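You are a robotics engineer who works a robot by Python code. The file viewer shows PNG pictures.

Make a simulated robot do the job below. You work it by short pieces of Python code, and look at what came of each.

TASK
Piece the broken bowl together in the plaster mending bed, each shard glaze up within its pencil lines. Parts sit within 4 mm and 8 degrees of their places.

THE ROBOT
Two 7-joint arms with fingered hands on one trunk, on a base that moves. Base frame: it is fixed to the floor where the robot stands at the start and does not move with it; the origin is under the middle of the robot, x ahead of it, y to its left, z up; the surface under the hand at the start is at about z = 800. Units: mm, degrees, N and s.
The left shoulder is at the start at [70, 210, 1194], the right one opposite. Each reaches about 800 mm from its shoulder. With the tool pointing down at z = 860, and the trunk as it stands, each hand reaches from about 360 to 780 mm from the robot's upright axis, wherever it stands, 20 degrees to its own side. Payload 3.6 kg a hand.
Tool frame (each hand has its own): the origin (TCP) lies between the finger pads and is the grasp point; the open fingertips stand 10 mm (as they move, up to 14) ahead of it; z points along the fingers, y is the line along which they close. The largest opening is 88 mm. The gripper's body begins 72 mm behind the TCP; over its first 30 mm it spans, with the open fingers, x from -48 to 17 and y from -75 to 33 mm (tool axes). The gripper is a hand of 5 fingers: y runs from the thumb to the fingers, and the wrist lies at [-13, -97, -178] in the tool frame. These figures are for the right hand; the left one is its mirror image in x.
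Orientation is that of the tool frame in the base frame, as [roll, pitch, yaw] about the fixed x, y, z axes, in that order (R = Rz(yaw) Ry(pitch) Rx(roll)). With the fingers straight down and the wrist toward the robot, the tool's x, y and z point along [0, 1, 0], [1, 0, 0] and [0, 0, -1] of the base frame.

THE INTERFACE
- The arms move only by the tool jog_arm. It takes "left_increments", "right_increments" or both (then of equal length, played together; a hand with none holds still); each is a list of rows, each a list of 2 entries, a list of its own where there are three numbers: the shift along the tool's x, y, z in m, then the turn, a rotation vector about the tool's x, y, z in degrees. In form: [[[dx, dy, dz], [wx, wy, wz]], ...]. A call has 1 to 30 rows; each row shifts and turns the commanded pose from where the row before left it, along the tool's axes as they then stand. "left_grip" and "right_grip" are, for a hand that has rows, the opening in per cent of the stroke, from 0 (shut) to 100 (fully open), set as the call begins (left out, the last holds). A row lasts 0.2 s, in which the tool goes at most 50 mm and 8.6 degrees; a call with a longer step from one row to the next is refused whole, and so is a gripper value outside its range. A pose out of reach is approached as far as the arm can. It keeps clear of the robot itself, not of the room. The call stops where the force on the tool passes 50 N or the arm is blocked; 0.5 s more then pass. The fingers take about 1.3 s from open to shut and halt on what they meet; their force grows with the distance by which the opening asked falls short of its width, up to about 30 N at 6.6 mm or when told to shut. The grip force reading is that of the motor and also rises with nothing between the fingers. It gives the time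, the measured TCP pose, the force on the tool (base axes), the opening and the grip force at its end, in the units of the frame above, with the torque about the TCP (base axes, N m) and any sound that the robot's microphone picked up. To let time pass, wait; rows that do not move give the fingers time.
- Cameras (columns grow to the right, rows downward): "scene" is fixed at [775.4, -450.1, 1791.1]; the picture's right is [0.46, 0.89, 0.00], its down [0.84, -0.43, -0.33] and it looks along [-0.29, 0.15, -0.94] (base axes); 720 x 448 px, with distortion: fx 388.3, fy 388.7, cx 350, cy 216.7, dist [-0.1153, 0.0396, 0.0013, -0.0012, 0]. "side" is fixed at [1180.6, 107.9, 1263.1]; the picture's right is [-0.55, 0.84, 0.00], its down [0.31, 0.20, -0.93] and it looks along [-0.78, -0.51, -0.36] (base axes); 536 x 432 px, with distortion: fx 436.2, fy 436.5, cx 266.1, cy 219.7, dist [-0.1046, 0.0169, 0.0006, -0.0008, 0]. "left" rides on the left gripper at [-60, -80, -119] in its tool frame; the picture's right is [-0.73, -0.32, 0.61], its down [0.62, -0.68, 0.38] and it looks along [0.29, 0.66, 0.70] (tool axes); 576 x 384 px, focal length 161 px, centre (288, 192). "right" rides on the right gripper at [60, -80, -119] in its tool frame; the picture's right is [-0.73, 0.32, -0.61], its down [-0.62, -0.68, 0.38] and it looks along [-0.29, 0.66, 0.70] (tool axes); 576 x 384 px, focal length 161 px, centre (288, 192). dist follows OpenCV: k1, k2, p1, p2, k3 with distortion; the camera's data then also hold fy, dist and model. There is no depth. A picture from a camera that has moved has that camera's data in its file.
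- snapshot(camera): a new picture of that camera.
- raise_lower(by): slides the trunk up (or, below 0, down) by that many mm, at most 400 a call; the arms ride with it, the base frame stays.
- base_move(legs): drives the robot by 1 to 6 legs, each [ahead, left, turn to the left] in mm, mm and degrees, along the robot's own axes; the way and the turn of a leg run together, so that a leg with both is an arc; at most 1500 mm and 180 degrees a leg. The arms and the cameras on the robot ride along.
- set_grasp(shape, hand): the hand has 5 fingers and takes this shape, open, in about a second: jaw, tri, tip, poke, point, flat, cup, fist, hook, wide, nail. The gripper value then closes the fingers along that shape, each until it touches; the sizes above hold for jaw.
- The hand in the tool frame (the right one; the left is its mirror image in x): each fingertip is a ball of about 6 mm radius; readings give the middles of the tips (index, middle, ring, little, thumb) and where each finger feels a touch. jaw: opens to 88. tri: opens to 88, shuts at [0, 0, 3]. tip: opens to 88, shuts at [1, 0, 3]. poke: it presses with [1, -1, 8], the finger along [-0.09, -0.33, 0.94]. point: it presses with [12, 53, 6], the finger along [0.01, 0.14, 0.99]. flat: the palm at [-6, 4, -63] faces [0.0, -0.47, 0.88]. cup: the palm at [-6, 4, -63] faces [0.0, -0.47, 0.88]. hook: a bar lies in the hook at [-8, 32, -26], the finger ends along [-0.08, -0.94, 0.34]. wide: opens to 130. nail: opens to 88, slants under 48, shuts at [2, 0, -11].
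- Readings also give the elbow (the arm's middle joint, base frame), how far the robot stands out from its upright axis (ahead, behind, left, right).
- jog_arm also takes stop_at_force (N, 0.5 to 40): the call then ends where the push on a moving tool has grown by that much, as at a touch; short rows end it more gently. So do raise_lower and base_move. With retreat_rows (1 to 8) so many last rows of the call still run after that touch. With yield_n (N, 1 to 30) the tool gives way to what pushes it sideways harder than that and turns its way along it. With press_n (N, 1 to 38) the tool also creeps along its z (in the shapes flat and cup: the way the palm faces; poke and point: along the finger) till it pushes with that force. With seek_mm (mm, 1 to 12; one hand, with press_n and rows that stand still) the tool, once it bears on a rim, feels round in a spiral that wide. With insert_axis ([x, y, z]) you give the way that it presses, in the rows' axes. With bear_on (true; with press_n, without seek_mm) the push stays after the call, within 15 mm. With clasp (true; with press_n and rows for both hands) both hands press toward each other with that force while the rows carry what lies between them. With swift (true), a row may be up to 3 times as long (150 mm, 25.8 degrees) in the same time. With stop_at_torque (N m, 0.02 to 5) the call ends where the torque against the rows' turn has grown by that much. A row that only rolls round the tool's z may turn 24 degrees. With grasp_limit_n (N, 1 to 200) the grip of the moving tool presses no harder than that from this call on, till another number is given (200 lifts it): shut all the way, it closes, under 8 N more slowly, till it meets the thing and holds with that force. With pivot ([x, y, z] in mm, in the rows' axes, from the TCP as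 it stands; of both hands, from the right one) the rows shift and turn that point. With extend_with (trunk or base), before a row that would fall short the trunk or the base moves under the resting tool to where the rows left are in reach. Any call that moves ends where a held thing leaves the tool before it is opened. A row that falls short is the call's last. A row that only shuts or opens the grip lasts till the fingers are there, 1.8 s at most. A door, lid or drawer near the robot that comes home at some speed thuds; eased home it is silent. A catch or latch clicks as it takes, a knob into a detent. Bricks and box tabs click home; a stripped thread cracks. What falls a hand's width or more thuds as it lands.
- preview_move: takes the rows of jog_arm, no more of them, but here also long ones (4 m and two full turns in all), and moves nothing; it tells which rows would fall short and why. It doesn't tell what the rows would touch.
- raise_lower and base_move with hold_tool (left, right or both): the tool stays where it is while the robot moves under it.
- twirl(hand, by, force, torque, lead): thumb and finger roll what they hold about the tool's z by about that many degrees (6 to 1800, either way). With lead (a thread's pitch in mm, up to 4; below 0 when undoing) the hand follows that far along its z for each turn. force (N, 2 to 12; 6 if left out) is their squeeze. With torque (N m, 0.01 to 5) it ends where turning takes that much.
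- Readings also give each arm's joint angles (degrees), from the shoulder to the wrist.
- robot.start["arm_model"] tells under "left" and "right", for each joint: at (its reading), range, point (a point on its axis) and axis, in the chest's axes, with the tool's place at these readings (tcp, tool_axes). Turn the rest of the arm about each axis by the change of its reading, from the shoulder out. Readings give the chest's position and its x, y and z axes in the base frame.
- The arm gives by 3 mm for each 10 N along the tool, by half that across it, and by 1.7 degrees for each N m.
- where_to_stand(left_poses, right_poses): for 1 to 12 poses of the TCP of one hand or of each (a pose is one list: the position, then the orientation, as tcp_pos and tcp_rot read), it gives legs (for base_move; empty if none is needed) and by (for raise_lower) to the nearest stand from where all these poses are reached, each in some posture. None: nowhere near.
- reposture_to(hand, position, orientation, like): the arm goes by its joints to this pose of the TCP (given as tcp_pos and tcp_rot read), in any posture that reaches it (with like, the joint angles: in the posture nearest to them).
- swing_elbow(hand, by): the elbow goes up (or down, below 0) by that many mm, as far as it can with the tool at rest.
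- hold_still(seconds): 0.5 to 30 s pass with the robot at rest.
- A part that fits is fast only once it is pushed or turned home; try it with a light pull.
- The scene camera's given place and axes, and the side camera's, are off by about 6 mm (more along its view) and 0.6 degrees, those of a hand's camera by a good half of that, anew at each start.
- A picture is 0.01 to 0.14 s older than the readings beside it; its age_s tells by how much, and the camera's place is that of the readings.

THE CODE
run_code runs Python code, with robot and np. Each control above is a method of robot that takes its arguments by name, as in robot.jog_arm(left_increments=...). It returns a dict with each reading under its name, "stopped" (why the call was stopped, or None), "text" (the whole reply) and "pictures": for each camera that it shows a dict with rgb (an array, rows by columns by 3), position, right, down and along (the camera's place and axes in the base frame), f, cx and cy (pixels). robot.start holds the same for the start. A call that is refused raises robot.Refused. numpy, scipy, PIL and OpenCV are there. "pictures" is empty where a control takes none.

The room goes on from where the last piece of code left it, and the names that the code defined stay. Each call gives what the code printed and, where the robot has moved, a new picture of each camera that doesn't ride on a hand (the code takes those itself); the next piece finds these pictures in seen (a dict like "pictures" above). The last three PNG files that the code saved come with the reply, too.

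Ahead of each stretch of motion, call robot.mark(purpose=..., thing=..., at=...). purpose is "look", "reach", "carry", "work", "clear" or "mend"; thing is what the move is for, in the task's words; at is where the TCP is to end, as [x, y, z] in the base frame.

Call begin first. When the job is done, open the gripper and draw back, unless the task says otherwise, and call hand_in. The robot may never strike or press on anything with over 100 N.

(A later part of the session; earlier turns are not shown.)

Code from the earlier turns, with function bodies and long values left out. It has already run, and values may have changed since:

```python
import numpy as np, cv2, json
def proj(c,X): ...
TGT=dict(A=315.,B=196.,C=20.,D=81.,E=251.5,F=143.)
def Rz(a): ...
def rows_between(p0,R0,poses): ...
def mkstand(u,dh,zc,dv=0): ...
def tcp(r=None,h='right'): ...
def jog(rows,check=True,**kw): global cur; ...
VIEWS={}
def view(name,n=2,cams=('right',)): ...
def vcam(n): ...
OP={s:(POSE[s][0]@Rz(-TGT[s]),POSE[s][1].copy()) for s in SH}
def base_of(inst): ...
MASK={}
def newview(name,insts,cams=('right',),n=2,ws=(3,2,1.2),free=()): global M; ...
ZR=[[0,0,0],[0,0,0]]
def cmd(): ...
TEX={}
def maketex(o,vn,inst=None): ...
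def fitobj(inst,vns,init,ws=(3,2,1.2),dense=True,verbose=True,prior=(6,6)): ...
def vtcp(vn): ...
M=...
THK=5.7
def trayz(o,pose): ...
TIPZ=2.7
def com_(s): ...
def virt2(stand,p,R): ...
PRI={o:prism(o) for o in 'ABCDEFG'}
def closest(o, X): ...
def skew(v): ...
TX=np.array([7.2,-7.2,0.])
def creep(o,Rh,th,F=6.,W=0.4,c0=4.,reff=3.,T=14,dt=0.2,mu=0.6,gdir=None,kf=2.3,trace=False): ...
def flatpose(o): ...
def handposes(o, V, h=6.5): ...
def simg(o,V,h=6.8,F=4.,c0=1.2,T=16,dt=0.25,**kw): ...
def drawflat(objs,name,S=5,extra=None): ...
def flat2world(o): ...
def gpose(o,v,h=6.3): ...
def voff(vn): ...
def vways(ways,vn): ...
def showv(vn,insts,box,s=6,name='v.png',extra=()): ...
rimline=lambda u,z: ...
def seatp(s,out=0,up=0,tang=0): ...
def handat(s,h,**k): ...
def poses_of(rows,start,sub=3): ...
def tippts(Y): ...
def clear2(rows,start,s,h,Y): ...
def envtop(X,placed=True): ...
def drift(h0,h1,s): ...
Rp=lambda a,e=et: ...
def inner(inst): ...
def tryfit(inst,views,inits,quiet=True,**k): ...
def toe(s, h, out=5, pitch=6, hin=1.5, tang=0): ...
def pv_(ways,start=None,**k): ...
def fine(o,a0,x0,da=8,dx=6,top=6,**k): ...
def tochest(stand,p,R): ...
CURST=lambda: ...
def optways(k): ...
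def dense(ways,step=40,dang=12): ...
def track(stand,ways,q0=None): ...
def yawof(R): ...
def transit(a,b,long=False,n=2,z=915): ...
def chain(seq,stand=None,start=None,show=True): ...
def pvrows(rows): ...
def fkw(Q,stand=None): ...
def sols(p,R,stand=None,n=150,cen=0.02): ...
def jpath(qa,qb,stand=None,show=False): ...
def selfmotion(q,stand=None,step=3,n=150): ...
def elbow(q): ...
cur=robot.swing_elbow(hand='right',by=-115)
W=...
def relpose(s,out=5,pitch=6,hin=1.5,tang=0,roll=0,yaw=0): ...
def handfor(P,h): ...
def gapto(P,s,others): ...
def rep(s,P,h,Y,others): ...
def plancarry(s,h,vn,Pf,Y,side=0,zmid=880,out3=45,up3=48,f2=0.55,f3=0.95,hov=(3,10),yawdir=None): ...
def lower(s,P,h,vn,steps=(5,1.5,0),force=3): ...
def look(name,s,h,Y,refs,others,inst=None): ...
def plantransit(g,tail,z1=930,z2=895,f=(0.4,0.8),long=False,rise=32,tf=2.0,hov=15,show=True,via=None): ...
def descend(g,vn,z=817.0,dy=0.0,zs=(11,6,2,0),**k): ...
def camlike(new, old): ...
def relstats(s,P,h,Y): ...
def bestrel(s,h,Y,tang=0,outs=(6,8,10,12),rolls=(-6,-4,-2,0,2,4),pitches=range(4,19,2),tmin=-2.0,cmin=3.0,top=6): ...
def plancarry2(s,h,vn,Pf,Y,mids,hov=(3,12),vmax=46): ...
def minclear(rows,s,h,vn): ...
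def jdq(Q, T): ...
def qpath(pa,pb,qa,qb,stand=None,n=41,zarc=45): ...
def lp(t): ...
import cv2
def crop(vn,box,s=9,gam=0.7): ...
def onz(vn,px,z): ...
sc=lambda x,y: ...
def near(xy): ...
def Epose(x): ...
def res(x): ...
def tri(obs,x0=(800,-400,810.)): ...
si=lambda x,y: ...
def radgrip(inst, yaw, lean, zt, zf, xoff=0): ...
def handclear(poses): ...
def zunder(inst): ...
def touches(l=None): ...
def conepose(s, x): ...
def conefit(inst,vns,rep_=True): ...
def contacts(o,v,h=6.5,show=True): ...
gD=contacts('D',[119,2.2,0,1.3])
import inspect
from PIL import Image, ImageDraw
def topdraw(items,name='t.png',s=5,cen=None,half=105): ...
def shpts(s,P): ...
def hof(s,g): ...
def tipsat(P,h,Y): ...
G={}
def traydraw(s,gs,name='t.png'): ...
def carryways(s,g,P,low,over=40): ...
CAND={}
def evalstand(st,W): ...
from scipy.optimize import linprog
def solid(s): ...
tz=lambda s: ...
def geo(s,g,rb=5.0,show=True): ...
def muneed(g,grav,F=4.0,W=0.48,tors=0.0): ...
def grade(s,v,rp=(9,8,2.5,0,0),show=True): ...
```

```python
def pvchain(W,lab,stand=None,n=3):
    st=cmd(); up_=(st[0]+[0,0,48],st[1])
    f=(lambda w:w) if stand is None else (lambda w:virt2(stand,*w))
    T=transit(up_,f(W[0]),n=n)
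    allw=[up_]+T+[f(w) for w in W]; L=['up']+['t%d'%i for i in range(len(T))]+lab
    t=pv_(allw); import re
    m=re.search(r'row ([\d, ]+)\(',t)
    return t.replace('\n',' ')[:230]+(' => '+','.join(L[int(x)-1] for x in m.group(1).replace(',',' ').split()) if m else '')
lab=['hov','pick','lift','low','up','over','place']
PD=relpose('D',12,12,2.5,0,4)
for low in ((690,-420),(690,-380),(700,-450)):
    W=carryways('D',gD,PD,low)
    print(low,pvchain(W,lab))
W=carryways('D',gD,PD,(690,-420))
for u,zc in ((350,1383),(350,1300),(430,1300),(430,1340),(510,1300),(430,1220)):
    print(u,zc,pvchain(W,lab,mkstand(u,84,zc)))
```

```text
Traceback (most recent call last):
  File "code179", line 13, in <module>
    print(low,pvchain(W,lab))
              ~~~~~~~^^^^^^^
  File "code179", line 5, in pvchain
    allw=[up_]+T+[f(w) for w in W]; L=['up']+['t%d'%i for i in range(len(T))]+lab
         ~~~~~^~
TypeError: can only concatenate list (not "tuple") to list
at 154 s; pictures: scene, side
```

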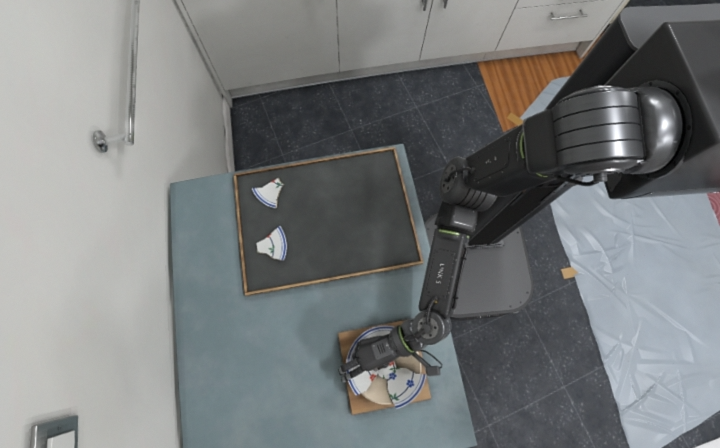

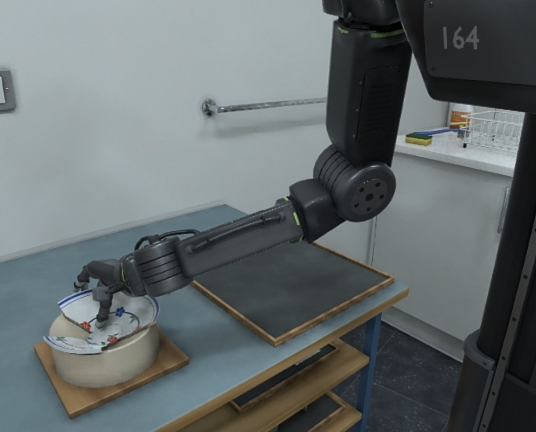

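```python
st=cmd(); x=transit((st[0]+[0,0,48],st[1]),W[0],n=3); print(type(x),len(x),[type(a) for a in x])
def pvchain(W,lab,stand=None,n=3):
    st=cmd(); up_=(st[0]+[0,0,48],st[1])
    f=(lambda w:w) if stand is None else (lambda w:virt2(stand,*w))
    T=transit(up_,f(W[0]),n=n)[0]
    allw=[up_]+list(T)+[f(w) for w in W]; L=['up']+['t%d'%i for i in range(len(T))]+lab
    t=pv_(allw); import re
    m=re.search(r'row ([\d, ]+)\(',t)
    return t.replace('\n',' ')[:230]+(' => '+','.join(L[int(x)-1] for x in m.group(1).replace(',',' ').split()) if m else '')
for low in ((690,-420),(690,-380),(700,-450)):
    W=carryways('D',gD,PD,low)
    print(low,pvchain(W,lab))
W=carryways('D',gD,PD,(690,-420))
for u,zc in ((350,1383),(350,1300),(430,1300),(430,1340),(510,1300),(430,1220)):
    print(u,zc,pvchain(W,lab,mkstand(u,84,zc)))
```

```text
<class 'tuple'> 2 [<class 'list'>, <class 'numpy.float64'>]
(690, -420) every row is in reach
(690, -380) every row is in reach
(700, -450) every row is in reach
350 1383 every row is in reach
350 1300 every row is in reach
430 1300 right hand would fall short: row 9, 10, 11, 12 (row 9: joint 1, 6 at its end (1 is at the shoulder); short by 45.0 mm and 1.0 degrees; another posture of the arm reaches the last pose; with extend_with the robot looks for a place  => low,up,over,place
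430 1340 every row is in reach
510 1300 right hand would fall short: row 10, 11, 12 (row 10: joint 1, 6 at its end (1 is at the shoulder); short by 81.0 mm and 26.0 degrees; another posture of the arm reaches the last pose; with extend_with the robot looks for a place f => up,over,place
430 1220 right hand would fall short: row 9, 10, 11, 12 (row 9: joint 1, 6 at its end (1 is at the shoulder); short by 169.0 mm and 2.0 degrees; another posture of the arm reaches the last pose; with extend_with the robot looks for a place => low,up,over,place
at 154 s; pictures: scene, side
```

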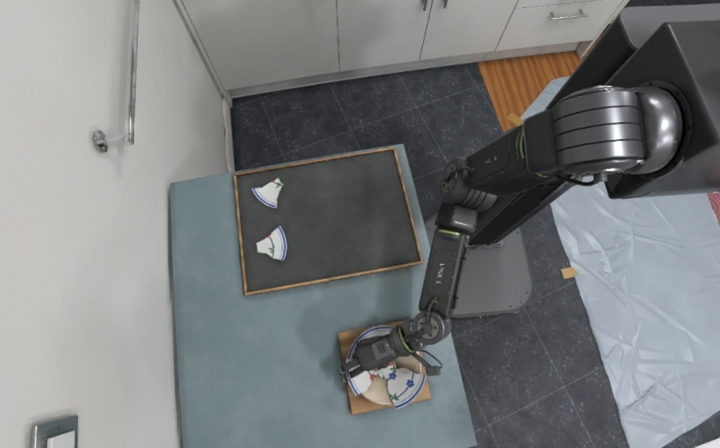

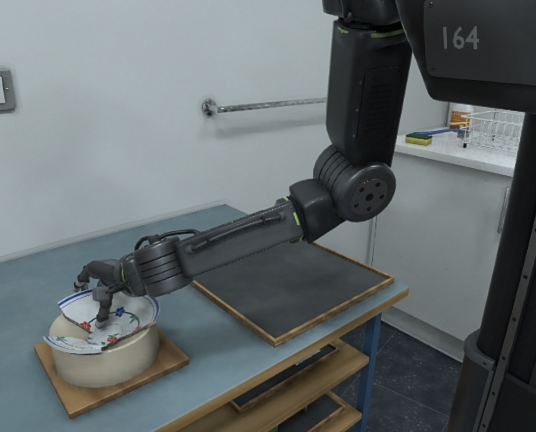

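```python
W=carryways('D',gD,PD,(680,-420))
rows,txt=plantransit(gD,W[1:],z1=935,z2=895,rise=48,hov=20)
print(txt)
ps=poses_of(rows,cmd(),sub=1)
for p,R in ps: print(p, round(yawof(R)), R[:,2])
```

```text
12 rows every row is in reach 
 clearance [11.25 36.89 38.62 29.16 28.13 97.41 94.61 85.1  71.38 57.8  39.43 19.61]
every row is in reach
[ 828.6  -463.18  895.86] -106 [ 0.16 -0.45 -0.88]
[ 806.48 -466.81  923.23] -111 [ 0.12 -0.4  -0.91]
[ 777.08 -471.62  927.04] -117 [ 0.07 -0.34 -0.94]
[ 747.68 -476.43  930.48] -123 [ 0.03 -0.26 -0.96]
[ 717.54 -481.37  932.94] -129 [-0.   -0.18 -0.98]
[ 681.58 -487.26  926.67] -136 [-0.01 -0.12 -0.99]
[ 642.59 -493.64  915.24] -144 [-0.   -0.07 -1.  ]
[ 603.32 -500.07  903.59] -152 [ 0.01 -0.03 -1.  ]
[ 560.52 -507.08  890.67] -159 [ 0.02  0.01 -1.  ]
[ 517.16 -514.18  877.19] -164 [ 0.02  0.01 -1.  ]
[ 475.98 -520.93  858.82] -169 [ 0.02  0.   -1.  ]
[ 465.01 -522.72  839.  ] -170 [ 0.02  0.   -1.  ]
at 154 s; pictures: scene, side
```

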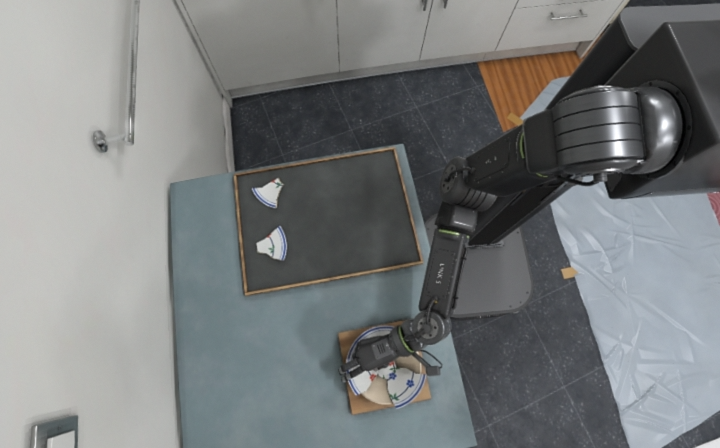

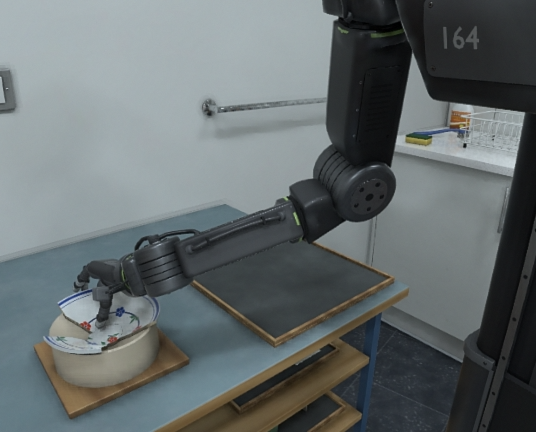

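```python
def tipgap(rows,start,insts,tips=None,sub=4,nmax=16):
    T=np.array(cur['right_fingertips'])[[0,1,4]] if tips is None else tips
    out=[]
    for p,R in [start]+poses_of(rows,start,sub=sub)[:nmax]:
        B=T@R.T+p; d=[]
        for k in insts:
            s=base_of(k); X=(B-OP[k][1])@OP[k][0]
            dd=np.linalg.norm(PRI[s][None]-X[:,None],axis=2).min(1)-6; d.append(dd.min())
        out.append(min(d))
    return np.array(out)
print(sorted(VIEWS.keys())[-12:], list(VIEWS.keys())[-5:])
vn0=list(VIEWS.keys())[-1]
print(tipgap(rows,cmd(),['E@b','G@b','B@b']))
st=cmd(); n_=Rz(TGT['E'])@np.array([1.,0,0])
first=rows_between(st[0],st[1],[(st[0]+[0,0,12]+1.0*n_,st[1])])
tgt=poses_of(rows,st,sub=1)
rows2=rows_between(st[0],st[1],[(st[0]+[0,0,12]+1.0*n_,st[1]),(tgt[0][0]+[0,0,12],tgt[0][1])]+tgt[1:])
print(tipgap(rows2,cmd(),['E@b','G@b','B@b'])); print(pvrows(rows2))
```

```text
['Gr_le', 'Gr_ri', 'Gr_si', 'L0', 'L1', 'L2', 'L3', 'R0', 'R1', 'R2', 'R3', 'S0'] ['Eo_ri', 'Eo_si', 'Eo_sc', 'Ep_ri', 'Ep_si']
[ 1.25  2.21  6.15 11.13 16.46 23.4  30.49 35.61 39.3  37.85 36.72 35.42 34.02 30.77 28.42 27.2  27.27]
[ 1.25  1.41  2.68  4.68  7.07 11.86 17.08 22.5  28.01 31.94 36.1  38.1  39.3  37.85 36.72 35.42 34.02]
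every row is in reach
at 154 s; pictures: scene, side
```

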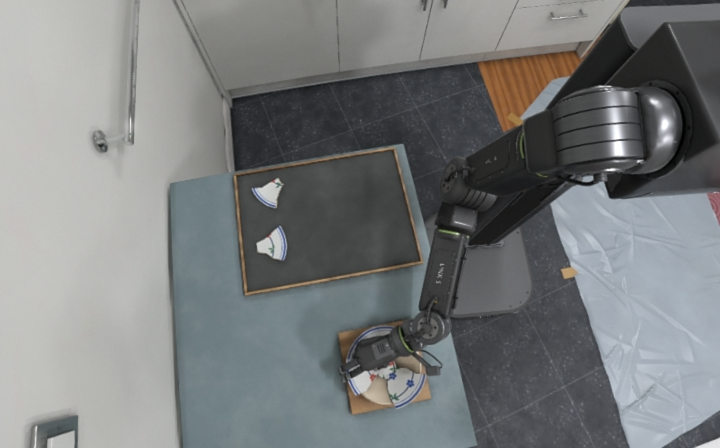

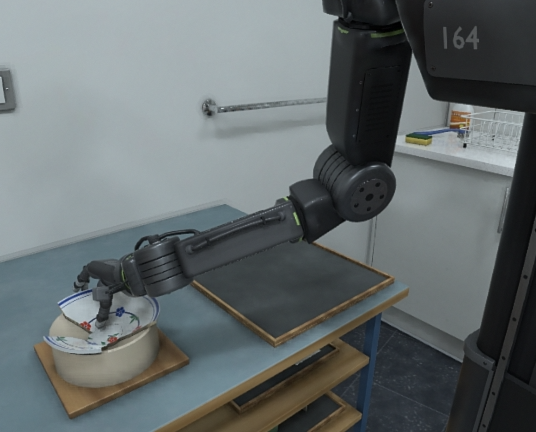

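```python
rows2=rows_between(st[0],st[1],[(st[0]+[0,0,11]+3.0*n_,st[1]),(tgt[0][0]+[0,0,10]+2*n_,tgt[0][1])]+tgt[1:])
print(tipgap(rows2,cmd(),['E@b','G@b','B@b']))
robot.mark(purpose='reach',thing='shard D on the tray',at=[float(x) for x in tgt[-1][0]])
jog(rows2)
print(cur['right_joint angles'],cur['right_elbow'])
newview('Dg',['D','A'])
showv('Dg',['D','A'],(120,60,460,330),s=3) if 'Dg' in VIEWS else print(list(VIEWS)[-3:])
```

```text
[ 1.25  1.86  3.35  5.37  7.69 11.78 16.47 21.45 26.59 30.96 35.5  37.48 39.3  37.85 36.72 35.42 34.02]
t 156.8 stop None pos [468.0, -527.2, 838.2] rot [-178.4, -0.1, -79.8] F [0.0, -0.7, -0.2] T [0.0, 0.02, -0.04] w 74.2 ff 0.1
   tips [[6.7, 43.4, 4.0], [-8.2, 43.1, 3.4], [0.2, -44.0, 1.8]] q [-1.4, 29.6, 76.7, 44.7, -28.2, -62.5, 80.3] chest [711.6, 146.7, 1381.4]
    right joints allow a turn about the tool's z of [10.0, -80.0]
[-1.4, 29.6, 76.7, 44.7, -28.2, -62.5, 80.3] [625.0, -230.6, 1125.6]
{('Dg_ri', 'D'): (31, 0.11)}
vision tcp [ 468.62 -526.31  837.22] [-178.33   -0.21  -79.84] vs reading [ 0.62  0.89 -0.98]
['Ep_ri', 'Ep_si', 'Dg_ri']
at 157 s; pictures: scene, side
```

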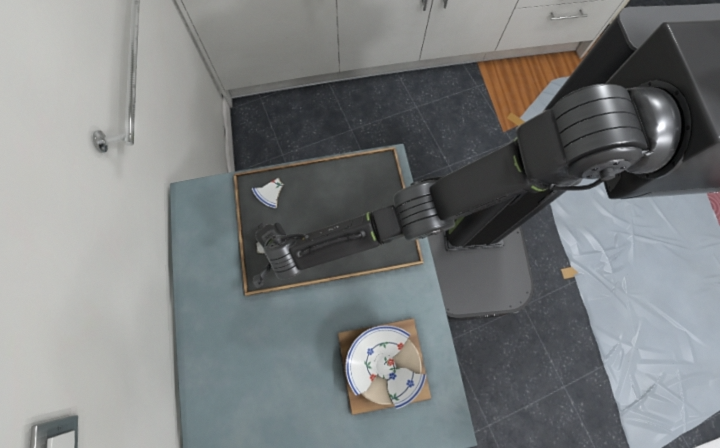

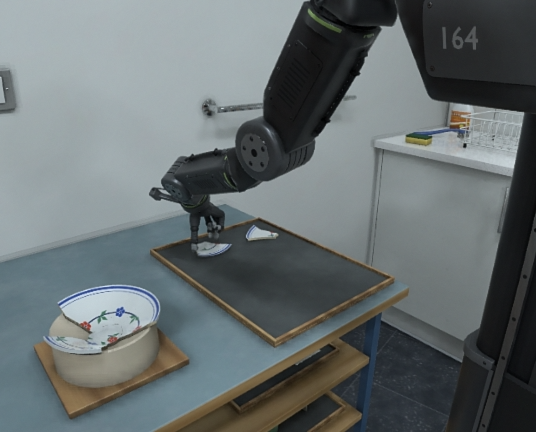

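```python
print(cmd(), tcp()[0])
c=vcam('Dg_ri'); uvp=proj(c,shpts('D',OP['D'])); print(uvp.min(0),uvp.max(0))
b=(int(uvp[:,0].min())-45,int(uvp[:,1].min())-45,int(uvp[:,0].max())+45,int(uvp[:,1].max())+35)
showv('Dg_ri',['D'],b,s=5)
Image.fromarray(VIEWS['Dg_ri']['rgb']).resize((1152,768)).save('full.png') if 'rgb' in VIEWS['Dg_ri'] else print(VIEWS['Dg_ri'].keys())
```

```text
(array([ 465.43, -525.09,  837.53]), array([[ 0.18, -0.98,  0.03],
       [-0.98, -0.18,  0.  ],
       [ 0.  , -0.03, -1.  ]])) [ 468.  -527.2  838.2]
[251.08 184.35] [314.14 266.08]
at 157 s; pictures: scene, side, v.png, full.png
```

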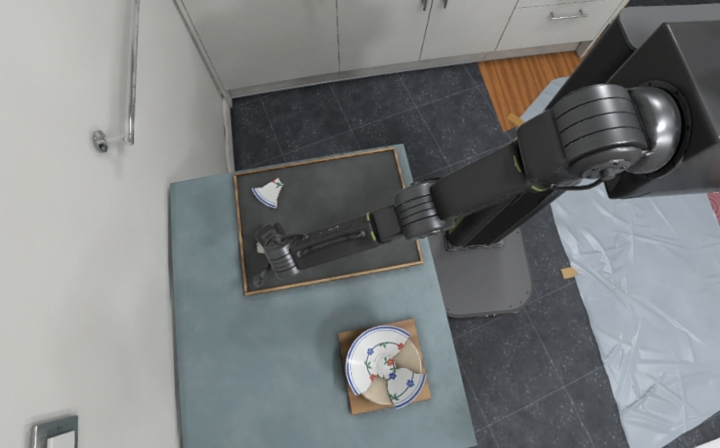

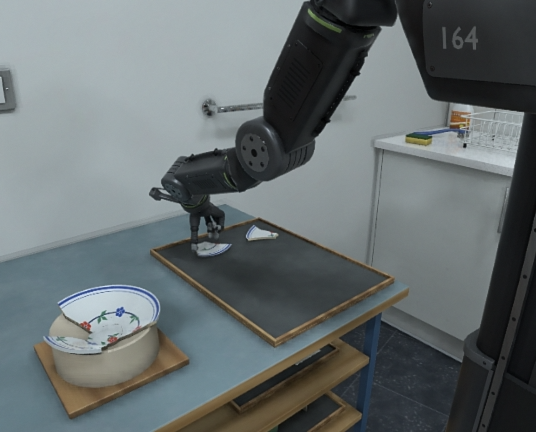

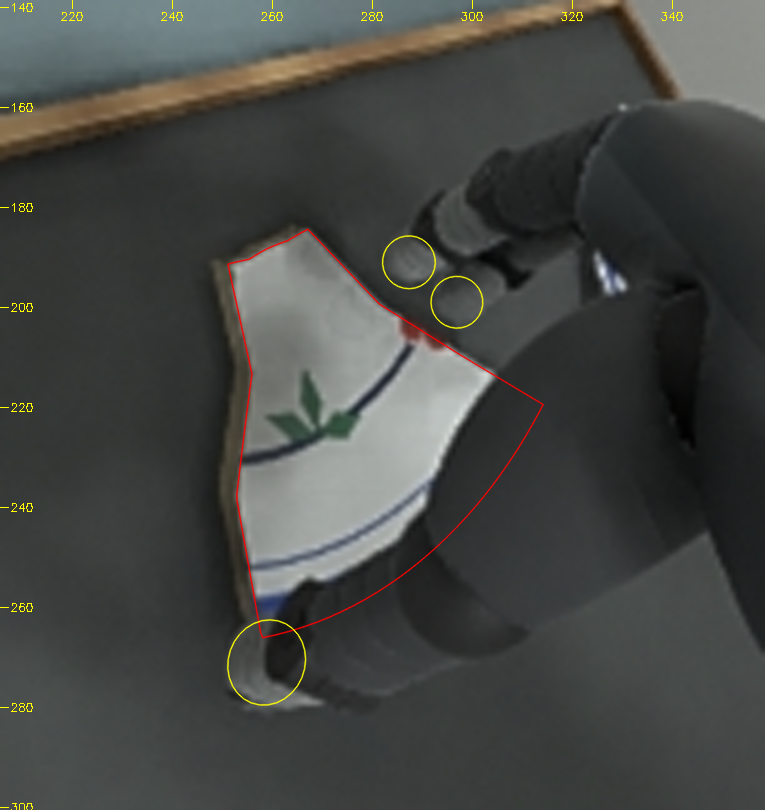

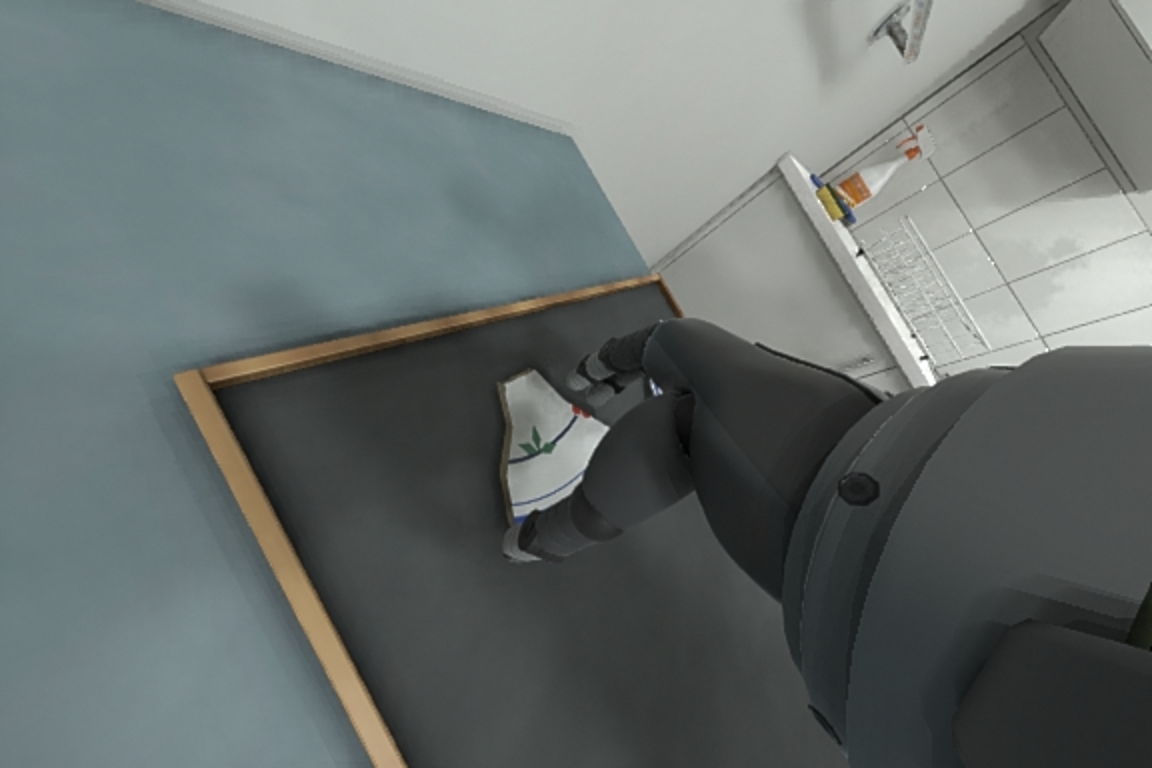

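```python
for s in 'DA':
    out=[]
    for vn in VIEWS:
        try:
            q=proj(vcam(vn),shpts(s,OP[s])); H_,W__=VIEWS[vn]['rgb'].shape[:2]
            c=vcam(vn)
            if q.min()>0 and q[:,0].max()<W__ and q[:,1].max()<H_ and (OP[s][1]-np.array(c['position']))@np.array(c['along'])>0:
                out.append((round(cv2.contourArea(q.astype(np.float32))),vn))
        except Exception as e: pass
    print(s,sorted(out)[::-1][:10])
print([k for k in M if k[1] in 'DA'])
for low in ((680,-420),(680,-440),(680,-400)):
    W=carryways('D',gD,PD,low); print(low,pv_(vways(W[1:],'Dg_ri')))
qn=np.array(cur['right_joint angles'])
for i in range(2,8):
    print(lab[i-1],track(CURST(),[tcp()]+W[1:i],qn)[1:4:2])
```

```text
D []
A []
[('Gh_ri', 'A'), ('Gh_ri', 'D'), ('S0', 'A'), ('S0', 'D'), ('D0', 'A'), ('D0', 'D'), ('R0', 'A'), ('R0', 'D'), ('R1', 'A'), ('R1', 'D'), ('L1', 'A'), ('L1', 'D'), ('R2', 'D'), ('R3', 'D'), ('Gd_ri', 'A'), ('Gd_ri', 'D'), ('Gg_ri', 'A'), ('Gg_ri', 'D'), ('Ba_ri', 'D'), ('Bb_ri', 'D'), ('Bc_ri', 'D'), ('Ea_ri', 'D'), ('Eb_ri', 'D'), ('Ec_ri', 'D'), ('Dg_ri', 'D')]
(680, -420) every row is in reach
(680, -440) every row is in reach
(680, -400) every row is in reach
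pick (array([18.92]), array([[  0.33,  32.1 ,  78.19,  35.55, -32.58, -57.21,  83.51]]))
lift (array([18.15]), array([[  0.32,  28.47,  80.6 ,  46.46, -32.04, -62.85,  77.93]]))
low (array([11.02]), array([[ 29.  , -11.98,  92.32,  87.46, -65.4 , -60.39,  72.21]]))
up (array([10.43]), array([[ 55.74,  -1.28, 108.96,  87.37, -91.21, -70.57,  46.82]]))
over (array([4.7]), array([[  74.66,    1.53,  128.06,   68.4 , -123.84,  -76.3 ,   63.69]]))
place (array([4.7]), array([[  68.87,    4.85,  130.63,   58.57, -123.89,  -75.77,   68.53]]))
at 157 s; pictures: scene, side
```

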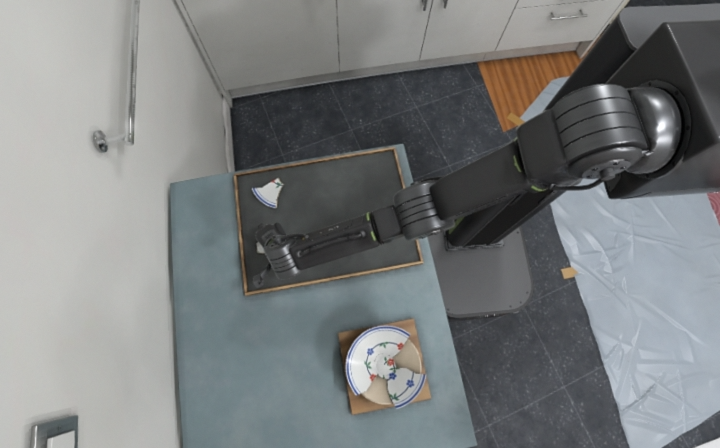

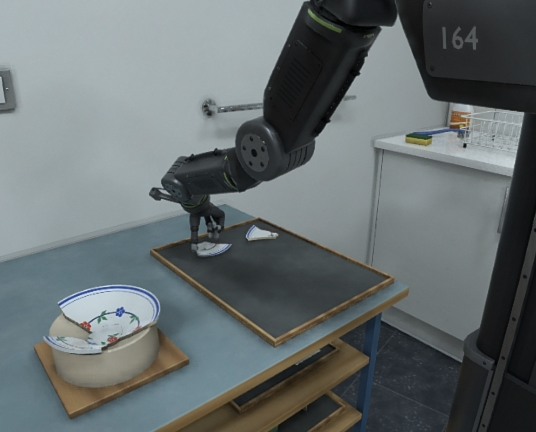

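```python
for s in 'DA':
    out=[]
    for vn in [k[0] for k in M if k[1]==s]:
        q=proj(vcam(vn),shpts(s,OP[s]))
        out.append((round(cv2.contourArea(q.astype(np.float32))),vn))
    print(s,sorted(out)[::-1][:10])
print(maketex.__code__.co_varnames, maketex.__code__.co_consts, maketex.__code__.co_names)
print({k:[(a.shape if hasattr(a,'shape') else a) for a in (v if isinstance(v,(tuple,list)) else v.values())] for k,v in TEX.items()})
print(MASK.keys(), type(list(MASK.values())[0]) if MASK else None)
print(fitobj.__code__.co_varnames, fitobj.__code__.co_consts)
```

```text
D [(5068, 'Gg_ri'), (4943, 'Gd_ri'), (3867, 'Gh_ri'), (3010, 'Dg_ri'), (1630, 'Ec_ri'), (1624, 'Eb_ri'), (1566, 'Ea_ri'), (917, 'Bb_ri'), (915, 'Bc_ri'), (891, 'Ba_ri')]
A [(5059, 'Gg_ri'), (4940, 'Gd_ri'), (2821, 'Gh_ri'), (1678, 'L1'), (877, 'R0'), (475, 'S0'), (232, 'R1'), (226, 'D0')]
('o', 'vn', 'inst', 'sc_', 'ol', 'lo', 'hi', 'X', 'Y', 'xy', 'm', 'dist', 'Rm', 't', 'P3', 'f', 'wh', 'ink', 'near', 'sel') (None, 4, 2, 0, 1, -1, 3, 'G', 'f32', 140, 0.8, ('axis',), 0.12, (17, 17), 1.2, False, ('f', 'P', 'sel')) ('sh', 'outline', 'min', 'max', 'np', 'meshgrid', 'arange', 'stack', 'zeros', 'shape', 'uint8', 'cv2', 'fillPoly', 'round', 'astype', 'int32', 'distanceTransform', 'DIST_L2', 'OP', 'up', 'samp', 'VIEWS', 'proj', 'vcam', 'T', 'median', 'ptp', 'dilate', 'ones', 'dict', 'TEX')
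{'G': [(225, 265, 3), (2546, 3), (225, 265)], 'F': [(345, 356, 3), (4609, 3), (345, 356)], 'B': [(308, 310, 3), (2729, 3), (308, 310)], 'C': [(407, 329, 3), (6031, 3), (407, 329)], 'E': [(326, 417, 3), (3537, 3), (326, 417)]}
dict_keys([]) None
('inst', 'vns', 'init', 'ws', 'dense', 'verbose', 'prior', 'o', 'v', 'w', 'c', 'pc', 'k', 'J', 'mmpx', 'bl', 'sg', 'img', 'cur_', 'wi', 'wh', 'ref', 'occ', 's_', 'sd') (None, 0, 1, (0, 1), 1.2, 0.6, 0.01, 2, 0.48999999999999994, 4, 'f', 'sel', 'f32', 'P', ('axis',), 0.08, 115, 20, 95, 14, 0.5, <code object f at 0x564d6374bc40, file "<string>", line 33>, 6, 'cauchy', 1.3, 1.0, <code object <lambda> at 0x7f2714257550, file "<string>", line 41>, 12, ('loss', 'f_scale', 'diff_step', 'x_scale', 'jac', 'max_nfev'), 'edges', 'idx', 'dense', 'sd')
at 157 s; pictures: none, as the robot has not moved
```

```python
ims=[]
for s in 'DA':
    for vn in ('Gg_ri','Gd_ri','Gh_ri'):
        q=proj(vcam(vn),shpts(s,OP[s])); x0,y0=(q.min(0)-10).astype(int); x1,y1=(q.max(0)+10).astype(int)
        im=Image.fromarray(VIEWS[vn]['rgb']).crop((x0,y0,x1,y1)); k=400/max(im.size); im=im.resize((int(im.size[0]*k),int(im.size[1]*k)),Image.BICUBIC)
        d=ImageDraw.Draw(im)
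        for x in (q[::6]-[x0,y0]+0.5)*k: d.point(tuple(x),fill='red')
        ims.append(im)
o=Image.new('RGB',(1200,800))
for i,im in enumerate(ims): o.paste(im,(400*(i%3),400*(i//3)))
o.save('t.png')
```

```text
at 157 s; pictures: t.png
```

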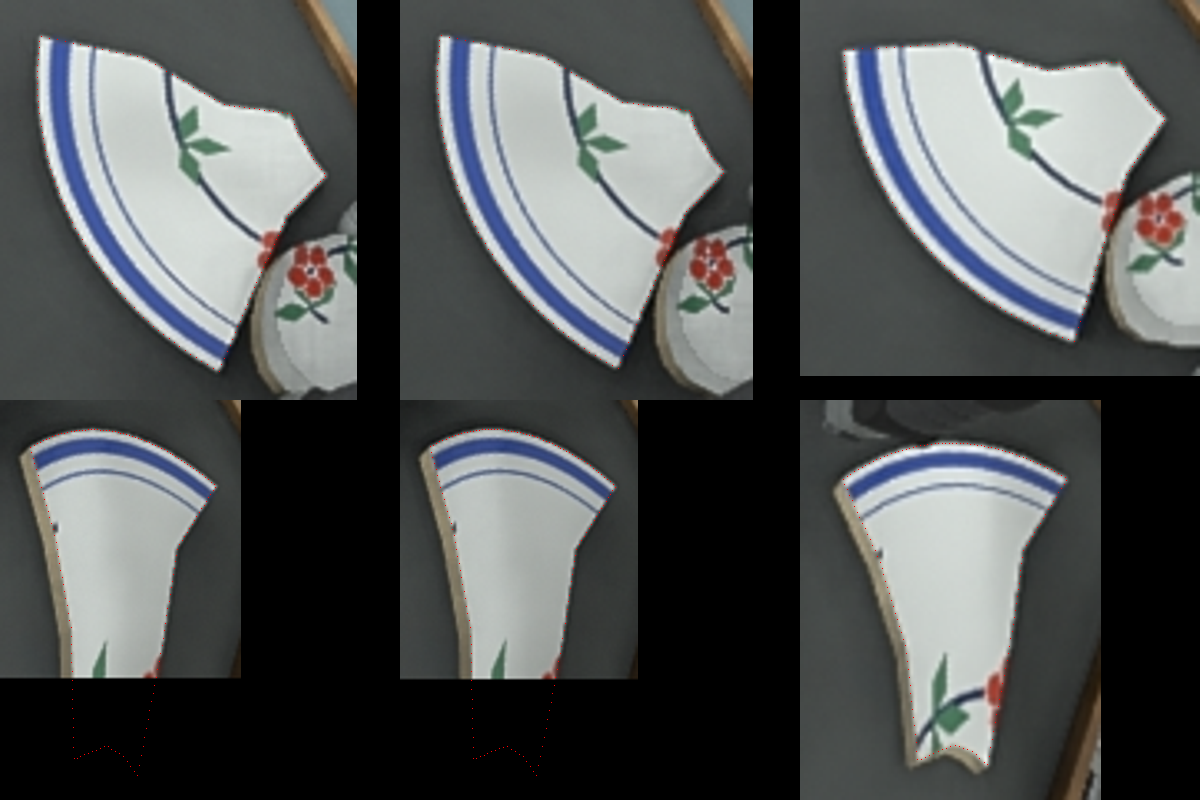

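```python
maketex('D','Gg_ri'); maketex('A','Gh_ri')
gD=contacts('D',[119,2.2,0,1.3])
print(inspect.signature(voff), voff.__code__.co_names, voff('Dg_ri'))
robot.mark(purpose='reach',thing='shard D on the tray',at=[float(gD['p'][0]),float(gD['p'][1]),818.0])
descend(gD,'Dg_ri',z=818.2,zs=(14,11,6,2,0),right_grip=97,stop_at_force=3)
newview('Dh',['D'])
touches()
showv('Dh_ri',['D'],(220,150,360,300),s=5)
```

```text
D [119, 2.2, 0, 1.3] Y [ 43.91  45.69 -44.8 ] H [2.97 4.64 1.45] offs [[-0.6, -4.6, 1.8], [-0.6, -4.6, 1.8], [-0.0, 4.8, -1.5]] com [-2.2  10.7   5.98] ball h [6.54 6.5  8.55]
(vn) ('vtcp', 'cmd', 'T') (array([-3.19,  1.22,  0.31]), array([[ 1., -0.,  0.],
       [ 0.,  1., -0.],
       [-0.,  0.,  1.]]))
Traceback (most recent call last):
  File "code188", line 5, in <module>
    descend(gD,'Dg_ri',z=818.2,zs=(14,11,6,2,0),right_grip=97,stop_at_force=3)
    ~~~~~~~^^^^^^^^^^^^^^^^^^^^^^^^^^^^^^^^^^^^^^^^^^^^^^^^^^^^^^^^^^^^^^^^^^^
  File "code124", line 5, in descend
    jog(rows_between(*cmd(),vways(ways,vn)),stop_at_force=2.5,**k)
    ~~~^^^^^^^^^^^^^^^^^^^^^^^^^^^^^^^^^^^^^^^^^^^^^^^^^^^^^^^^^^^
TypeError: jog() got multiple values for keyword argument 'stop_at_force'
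at 157 s; pictures: scene, side
```

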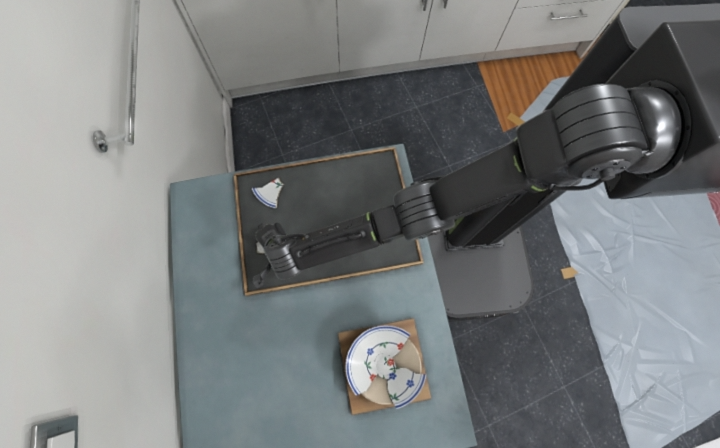

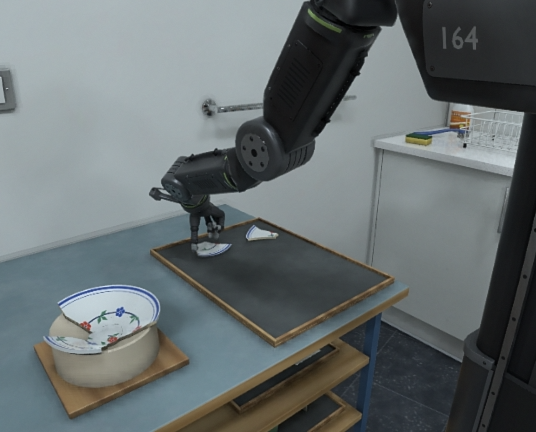

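```python
robot.mark(purpose='reach',thing='shard D on the tray',at=[float(gD['p'][0]),float(gD['p'][1]),818.0])
ways=[(np.r_[gD['p'][:2],832.],gD['R']),(np.r_[gD['p'][:2],829.],gD['R'])]
jog(rows_between(*cmd(),vways(ways,'Dg_ri')),right_grip=97)
newview('Dh',['D'])
print(gD['p'],cmd()[0])
showv('Dh_ri',['D'],(220,150,360,300),s=5)
```

```text
t 157.5 stop None pos [463.1, -522.9, 829.4] rot [-178.9, 0.2, -80.4] F [0.9, 0.1, 1.3] T [0.01, -0.02, 0.05] w 81.1 ff 0.0
   tips [[6.0, 45.4, 4.0], [-7.5, 49.5, 3.8], [-0.1, -48.5, 0.9]] q [-1.5, 30.4, 76.5, 41.4, -29.0, -60.8, 82.1] chest [711.3, 146.6, 1381.4]
    right joints allow a turn about the tool's z of [10.0, -70.0]
{('Dh_ri', 'D'): (38, 0.12)}
vision tcp [ 463.6  -522.68  829.51] [-178.81    0.17  -80.39] vs reading [0.5  0.22 0.11]
[ 465.01 -522.72  819.  ] [ 461.79 -521.52  829.21]
at 158 s; pictures: scene, side, v.png
```

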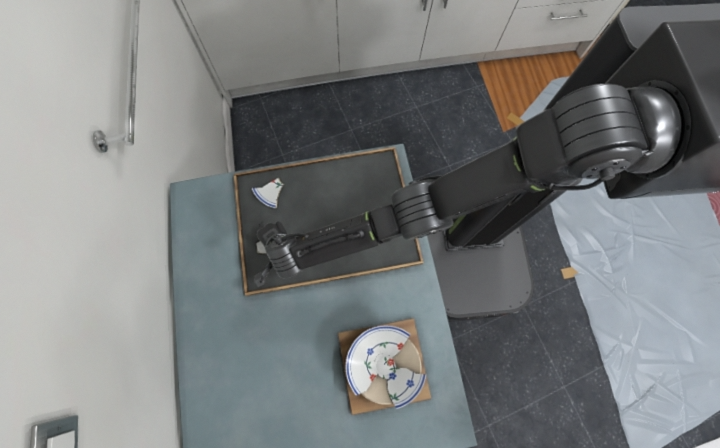

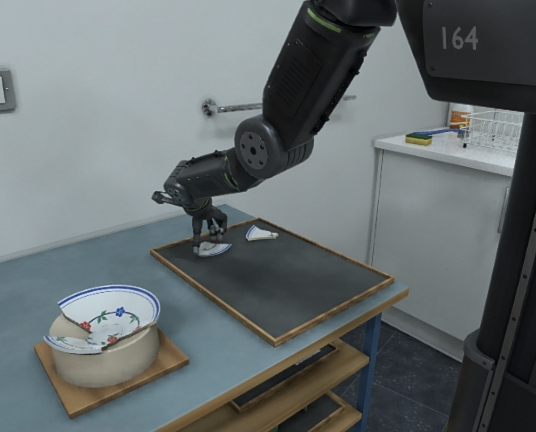

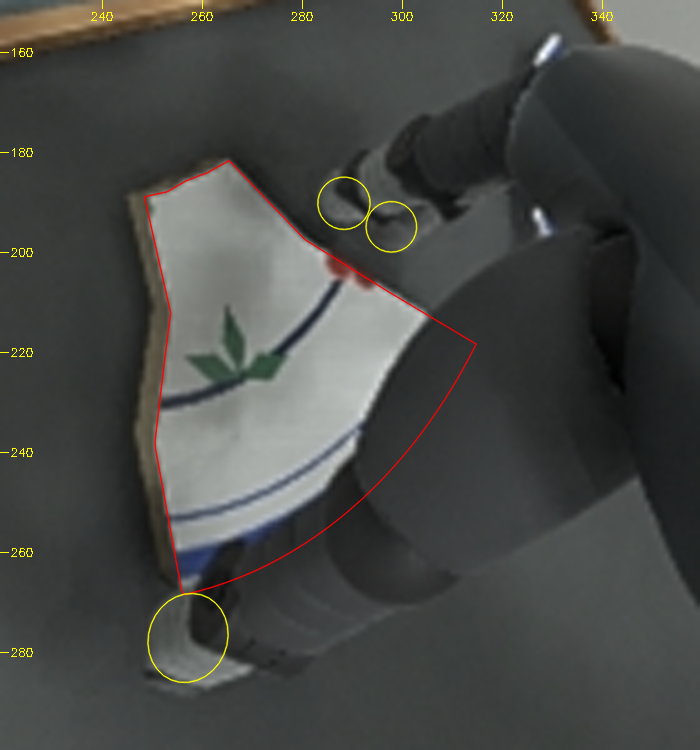

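```python
descend(gD,'Dh_ri',z=818.2,dy=-0.5,zs=(9,5,2,0),right_grip=100)
newview('Di',['D'])
touches()
showv('Di_ri',['D'],(220,150,360,300),s=5)
```

```text
t 159.0 stop None pos [462.9, -521.7, 818.4] rot [-178.8, 0.3, -80.3] F [-1.4, 0.2, 0.0] T [0.02, 0.0, 0.01] w 86.1 ff 0.0
   tips [[6.7, 48.8, 1.6], [-8.1, 49.7, 2.8], [-0.4, -50.5, 0.7]] q [-1.1, 32.0, 75.9, 36.4, -29.9, -58.0, 84.3] chest [711.3, 146.7, 1381.4]
    right joints allow a turn about the tool's z of [10.0, -70.0]
{('Di_ri', 'D'): (36, 0.13)}
vision tcp [ 463.77 -521.34  818.38] [-178.81    0.34  -80.37] vs reading [ 0.87  0.36 -0.02]
touch offsets [None, None, None]
at 159 s; pictures: scene, side, v.png
```

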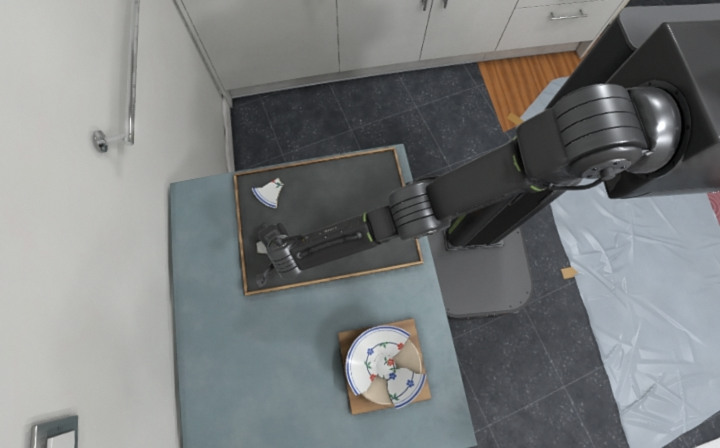

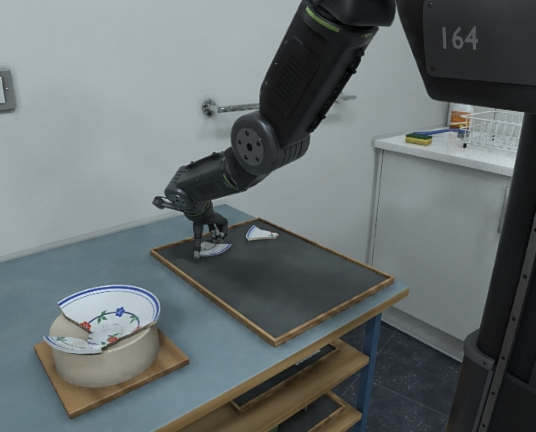

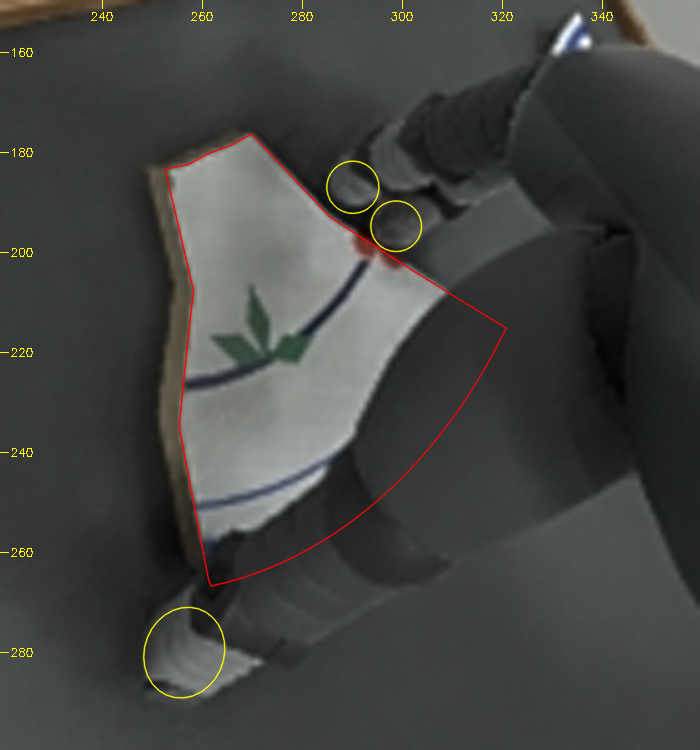

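```python
def wouldtouch(s,p,R,inst=None,tx=(6.7,-8.1,-0.2),tzs=(3.3,3.3,1.6),rb=5.3):
    P=OP[inst or s]; res=[]
    for i in range(3):
        ys=np.arange(52,20,-0.1)*(1 if i<2 else -1)
        B=np.c_[np.full(len(ys),tx[i]),ys,np.full(len(ys),tzs[i])]@R.T+p
        Xo=(B-P[1])@P[0]; Q,d,H=closest(s,Xo)[:3]
        j=np.argmax(d<rb); n=((Q[j]-Xo[j])@P[0].T)@R/d[j]
        res.append((round(ys[j],1),n.round(2).tolist(),round(float(H[j]),1),round(B[j,2]-tz(s),1)))
    return res
p_,R_=vtcp('Di_ri')
for dx in (0,1,1.5,2,3):
    print(dx,wouldtouch('D',p_+dx*R_[:,0],R_))
```

```text
0 [(np.float64(43.7), [-0.11, -0.93, 0.35], 4.7, np.float64(5.4)), (np.float64(45.5), [-0.11, -0.96, 0.26], 6.2, np.float64(5.4)), (np.float64(-45.8), [0.21, 0.89, -0.4], 0.3, np.float64(9.0))]
1 [(np.float64(43.5), [-0.11, -0.93, 0.35], 4.5, np.float64(5.4)), (np.float64(45.3), [-0.11, -0.95, 0.28], 6.2, np.float64(5.4)), (np.float64(-46.0), [0.06, 0.94, -0.33], 0.7, np.float64(9.0))]
1.5 [(np.float64(43.5), [-0.11, -0.93, 0.35], 4.5, np.float64(5.4)), (np.float64(45.3), [-0.11, -0.95, 0.29], 6.1, np.float64(5.4)), (np.float64(-46.0), [-0.02, 0.96, -0.29], 1.0, np.float64(9.0))]
2 [(np.float64(43.4), [-0.11, -0.93, 0.35], 4.5, np.float64(5.4)), (np.float64(45.2), [-0.11, -0.95, 0.3], 6.0, np.float64(5.4)), (np.float64(-46.0), [-0.09, 0.96, -0.25], 1.2, np.float64(9.0))]
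3 [(np.float64(43.3), [-0.11, -0.93, 0.35], 4.4, np.float64(5.4)), (np.float64(45.1), [-0.11, -0.94, 0.32], 5.9, np.float64(5.4)), (np.float64(-45.8), [-0.24, 0.96, -0.17], 1.7, np.float64(9.0))]
at 159 s; pictures: none, as the robot has not moved
```

```python
print(cmd()[0],tcp()[0])
jog([[[0.0016,-0.0006,0.0005],[-0.5,0,0]],ZR],stop_at_force=3)
newview('Dj',['D']); p_,R_=vtcp('Dj_ri'); w_=wouldtouch('D',p_,R_); print(w_)
if abs(w_[2][1][0])<0.17:
    jog([ZR]*2,right_grip=0,grasp_limit_n=4); touches()
    view('Dk',('right',)); print(list(VIEWS)[-1])
    showv('Dk_ri',['D'],(220,150,360,300),s=5)
```

```text
[ 463.16 -521.57  817.54] [ 462.9 -521.7  818.4]
t 159.6 stop None pos [464.2, -523.4, 819.2] rot [-179.2, -0.2, -80.4] F [-0.1, -0.2, 0.6] T [0.01, 0.01, -0.02] w 86.1 ff 0.0
   tips [[6.7, 48.8, 1.6], [-8.1, 49.7, 2.8], [-0.4, -50.5, 0.7]] q [-0.8, 32.3, 75.5, 35.6, -30.4, -57.5, 85.2] chest [711.3, 146.6, 1381.4]
    right joints allow a turn about the tool's z of [10.0, -70.0]
{('Dj_ri', 'D'): (27, 0.16)}
vision tcp [ 464.5  -523.81  818.17] [-179.2    -0.17  -80.42] vs reading [ 0.3  -0.41 -1.03]
[(np.float64(43.6), [-0.12, -0.93, 0.35], 4.2, np.float64(5.5)), (np.float64(45.4), [-0.12, -0.94, 0.31], 5.9, np.float64(5.4)), (np.float64(-45.5), [-0.14, 0.97, -0.22], 2.0, np.float64(8.4))]
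t 161.1 stop None pos [464.2, -523.6, 819.3] rot [-179.2, -0.2, -80.4] F [-1.6, -0.6, 0.4] T [0.0, 0.0, 0.02] w 64.2 ff 3.8
   tips [[6.6, 35.1, 3.8], [-8.1, 40.3, 2.3], [0.2, -35.6, 3.1]] q [-0.8, 32.5, 75.5, 35.3, -30.4, -57.4, 85.3] chest [711.4, 146.7, 1381.4]
    left_mean force [-0.05, -0.11, -0.11]
    right_mean force [0.06, -0.02, -0.01]
    right_touch [[5.9, 30.5, 5.0], [-9.4, 36.1, 4.8], None, None, [-2.2, -31.8, 3.7]]
    right joints allow a turn about the tool's z of [10.0, -70.0]
touch offsets [[-1.3, -4.6, 2.0], [-2.2, -4.2, 1.8], [-2.2, 3.8, 0.7]]
Traceback (most recent call last):
  File "code192", line 6, in <module>
    view('Dk',('right',)); print(list(VIEWS)[-1])
    ~~~~^^^^^^^^^^^^^^^^^
  File "code28", line 45, in view
    p=snap(c,n); p.pop('ims'); p['state']={k:v for k,v in cur.items() if k!='pictures'}; p['cam']=c; VIEWS[name+'_'+c[:2]]=p
  File "code2", line 4, in snap
    for i in range(n):
             ~~~~~^^^
TypeError: 'tuple' object cannot be interpreted as an integer
at 161 s; pictures: scene, side
```

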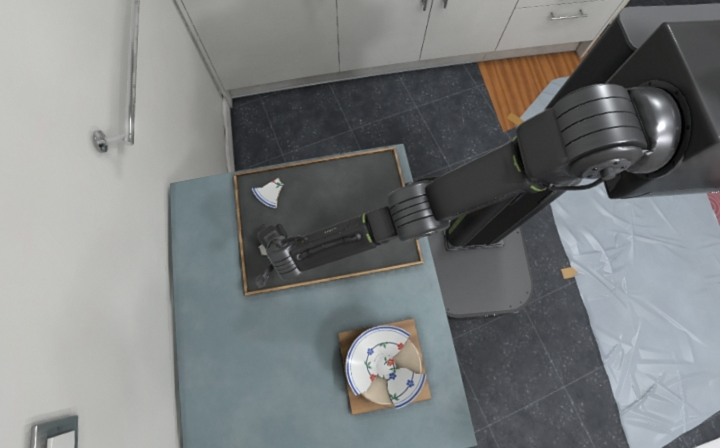

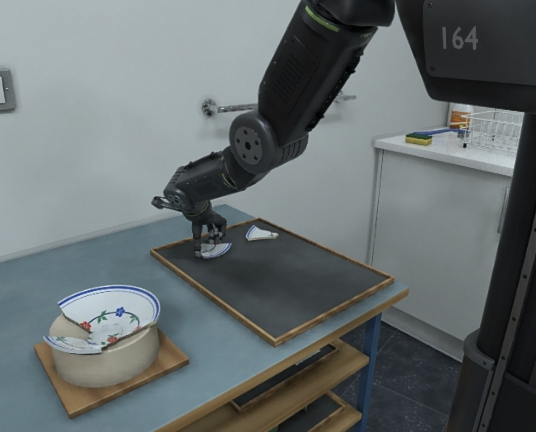

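```python
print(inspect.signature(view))
view('Dk',cams=('right','side'))
import copy
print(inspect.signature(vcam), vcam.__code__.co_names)
showv('Dk_ri',['D'],(220,150,360,300),s=5)
```

```text
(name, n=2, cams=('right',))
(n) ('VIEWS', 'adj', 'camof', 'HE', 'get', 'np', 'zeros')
at 161 s; pictures: v.png
```

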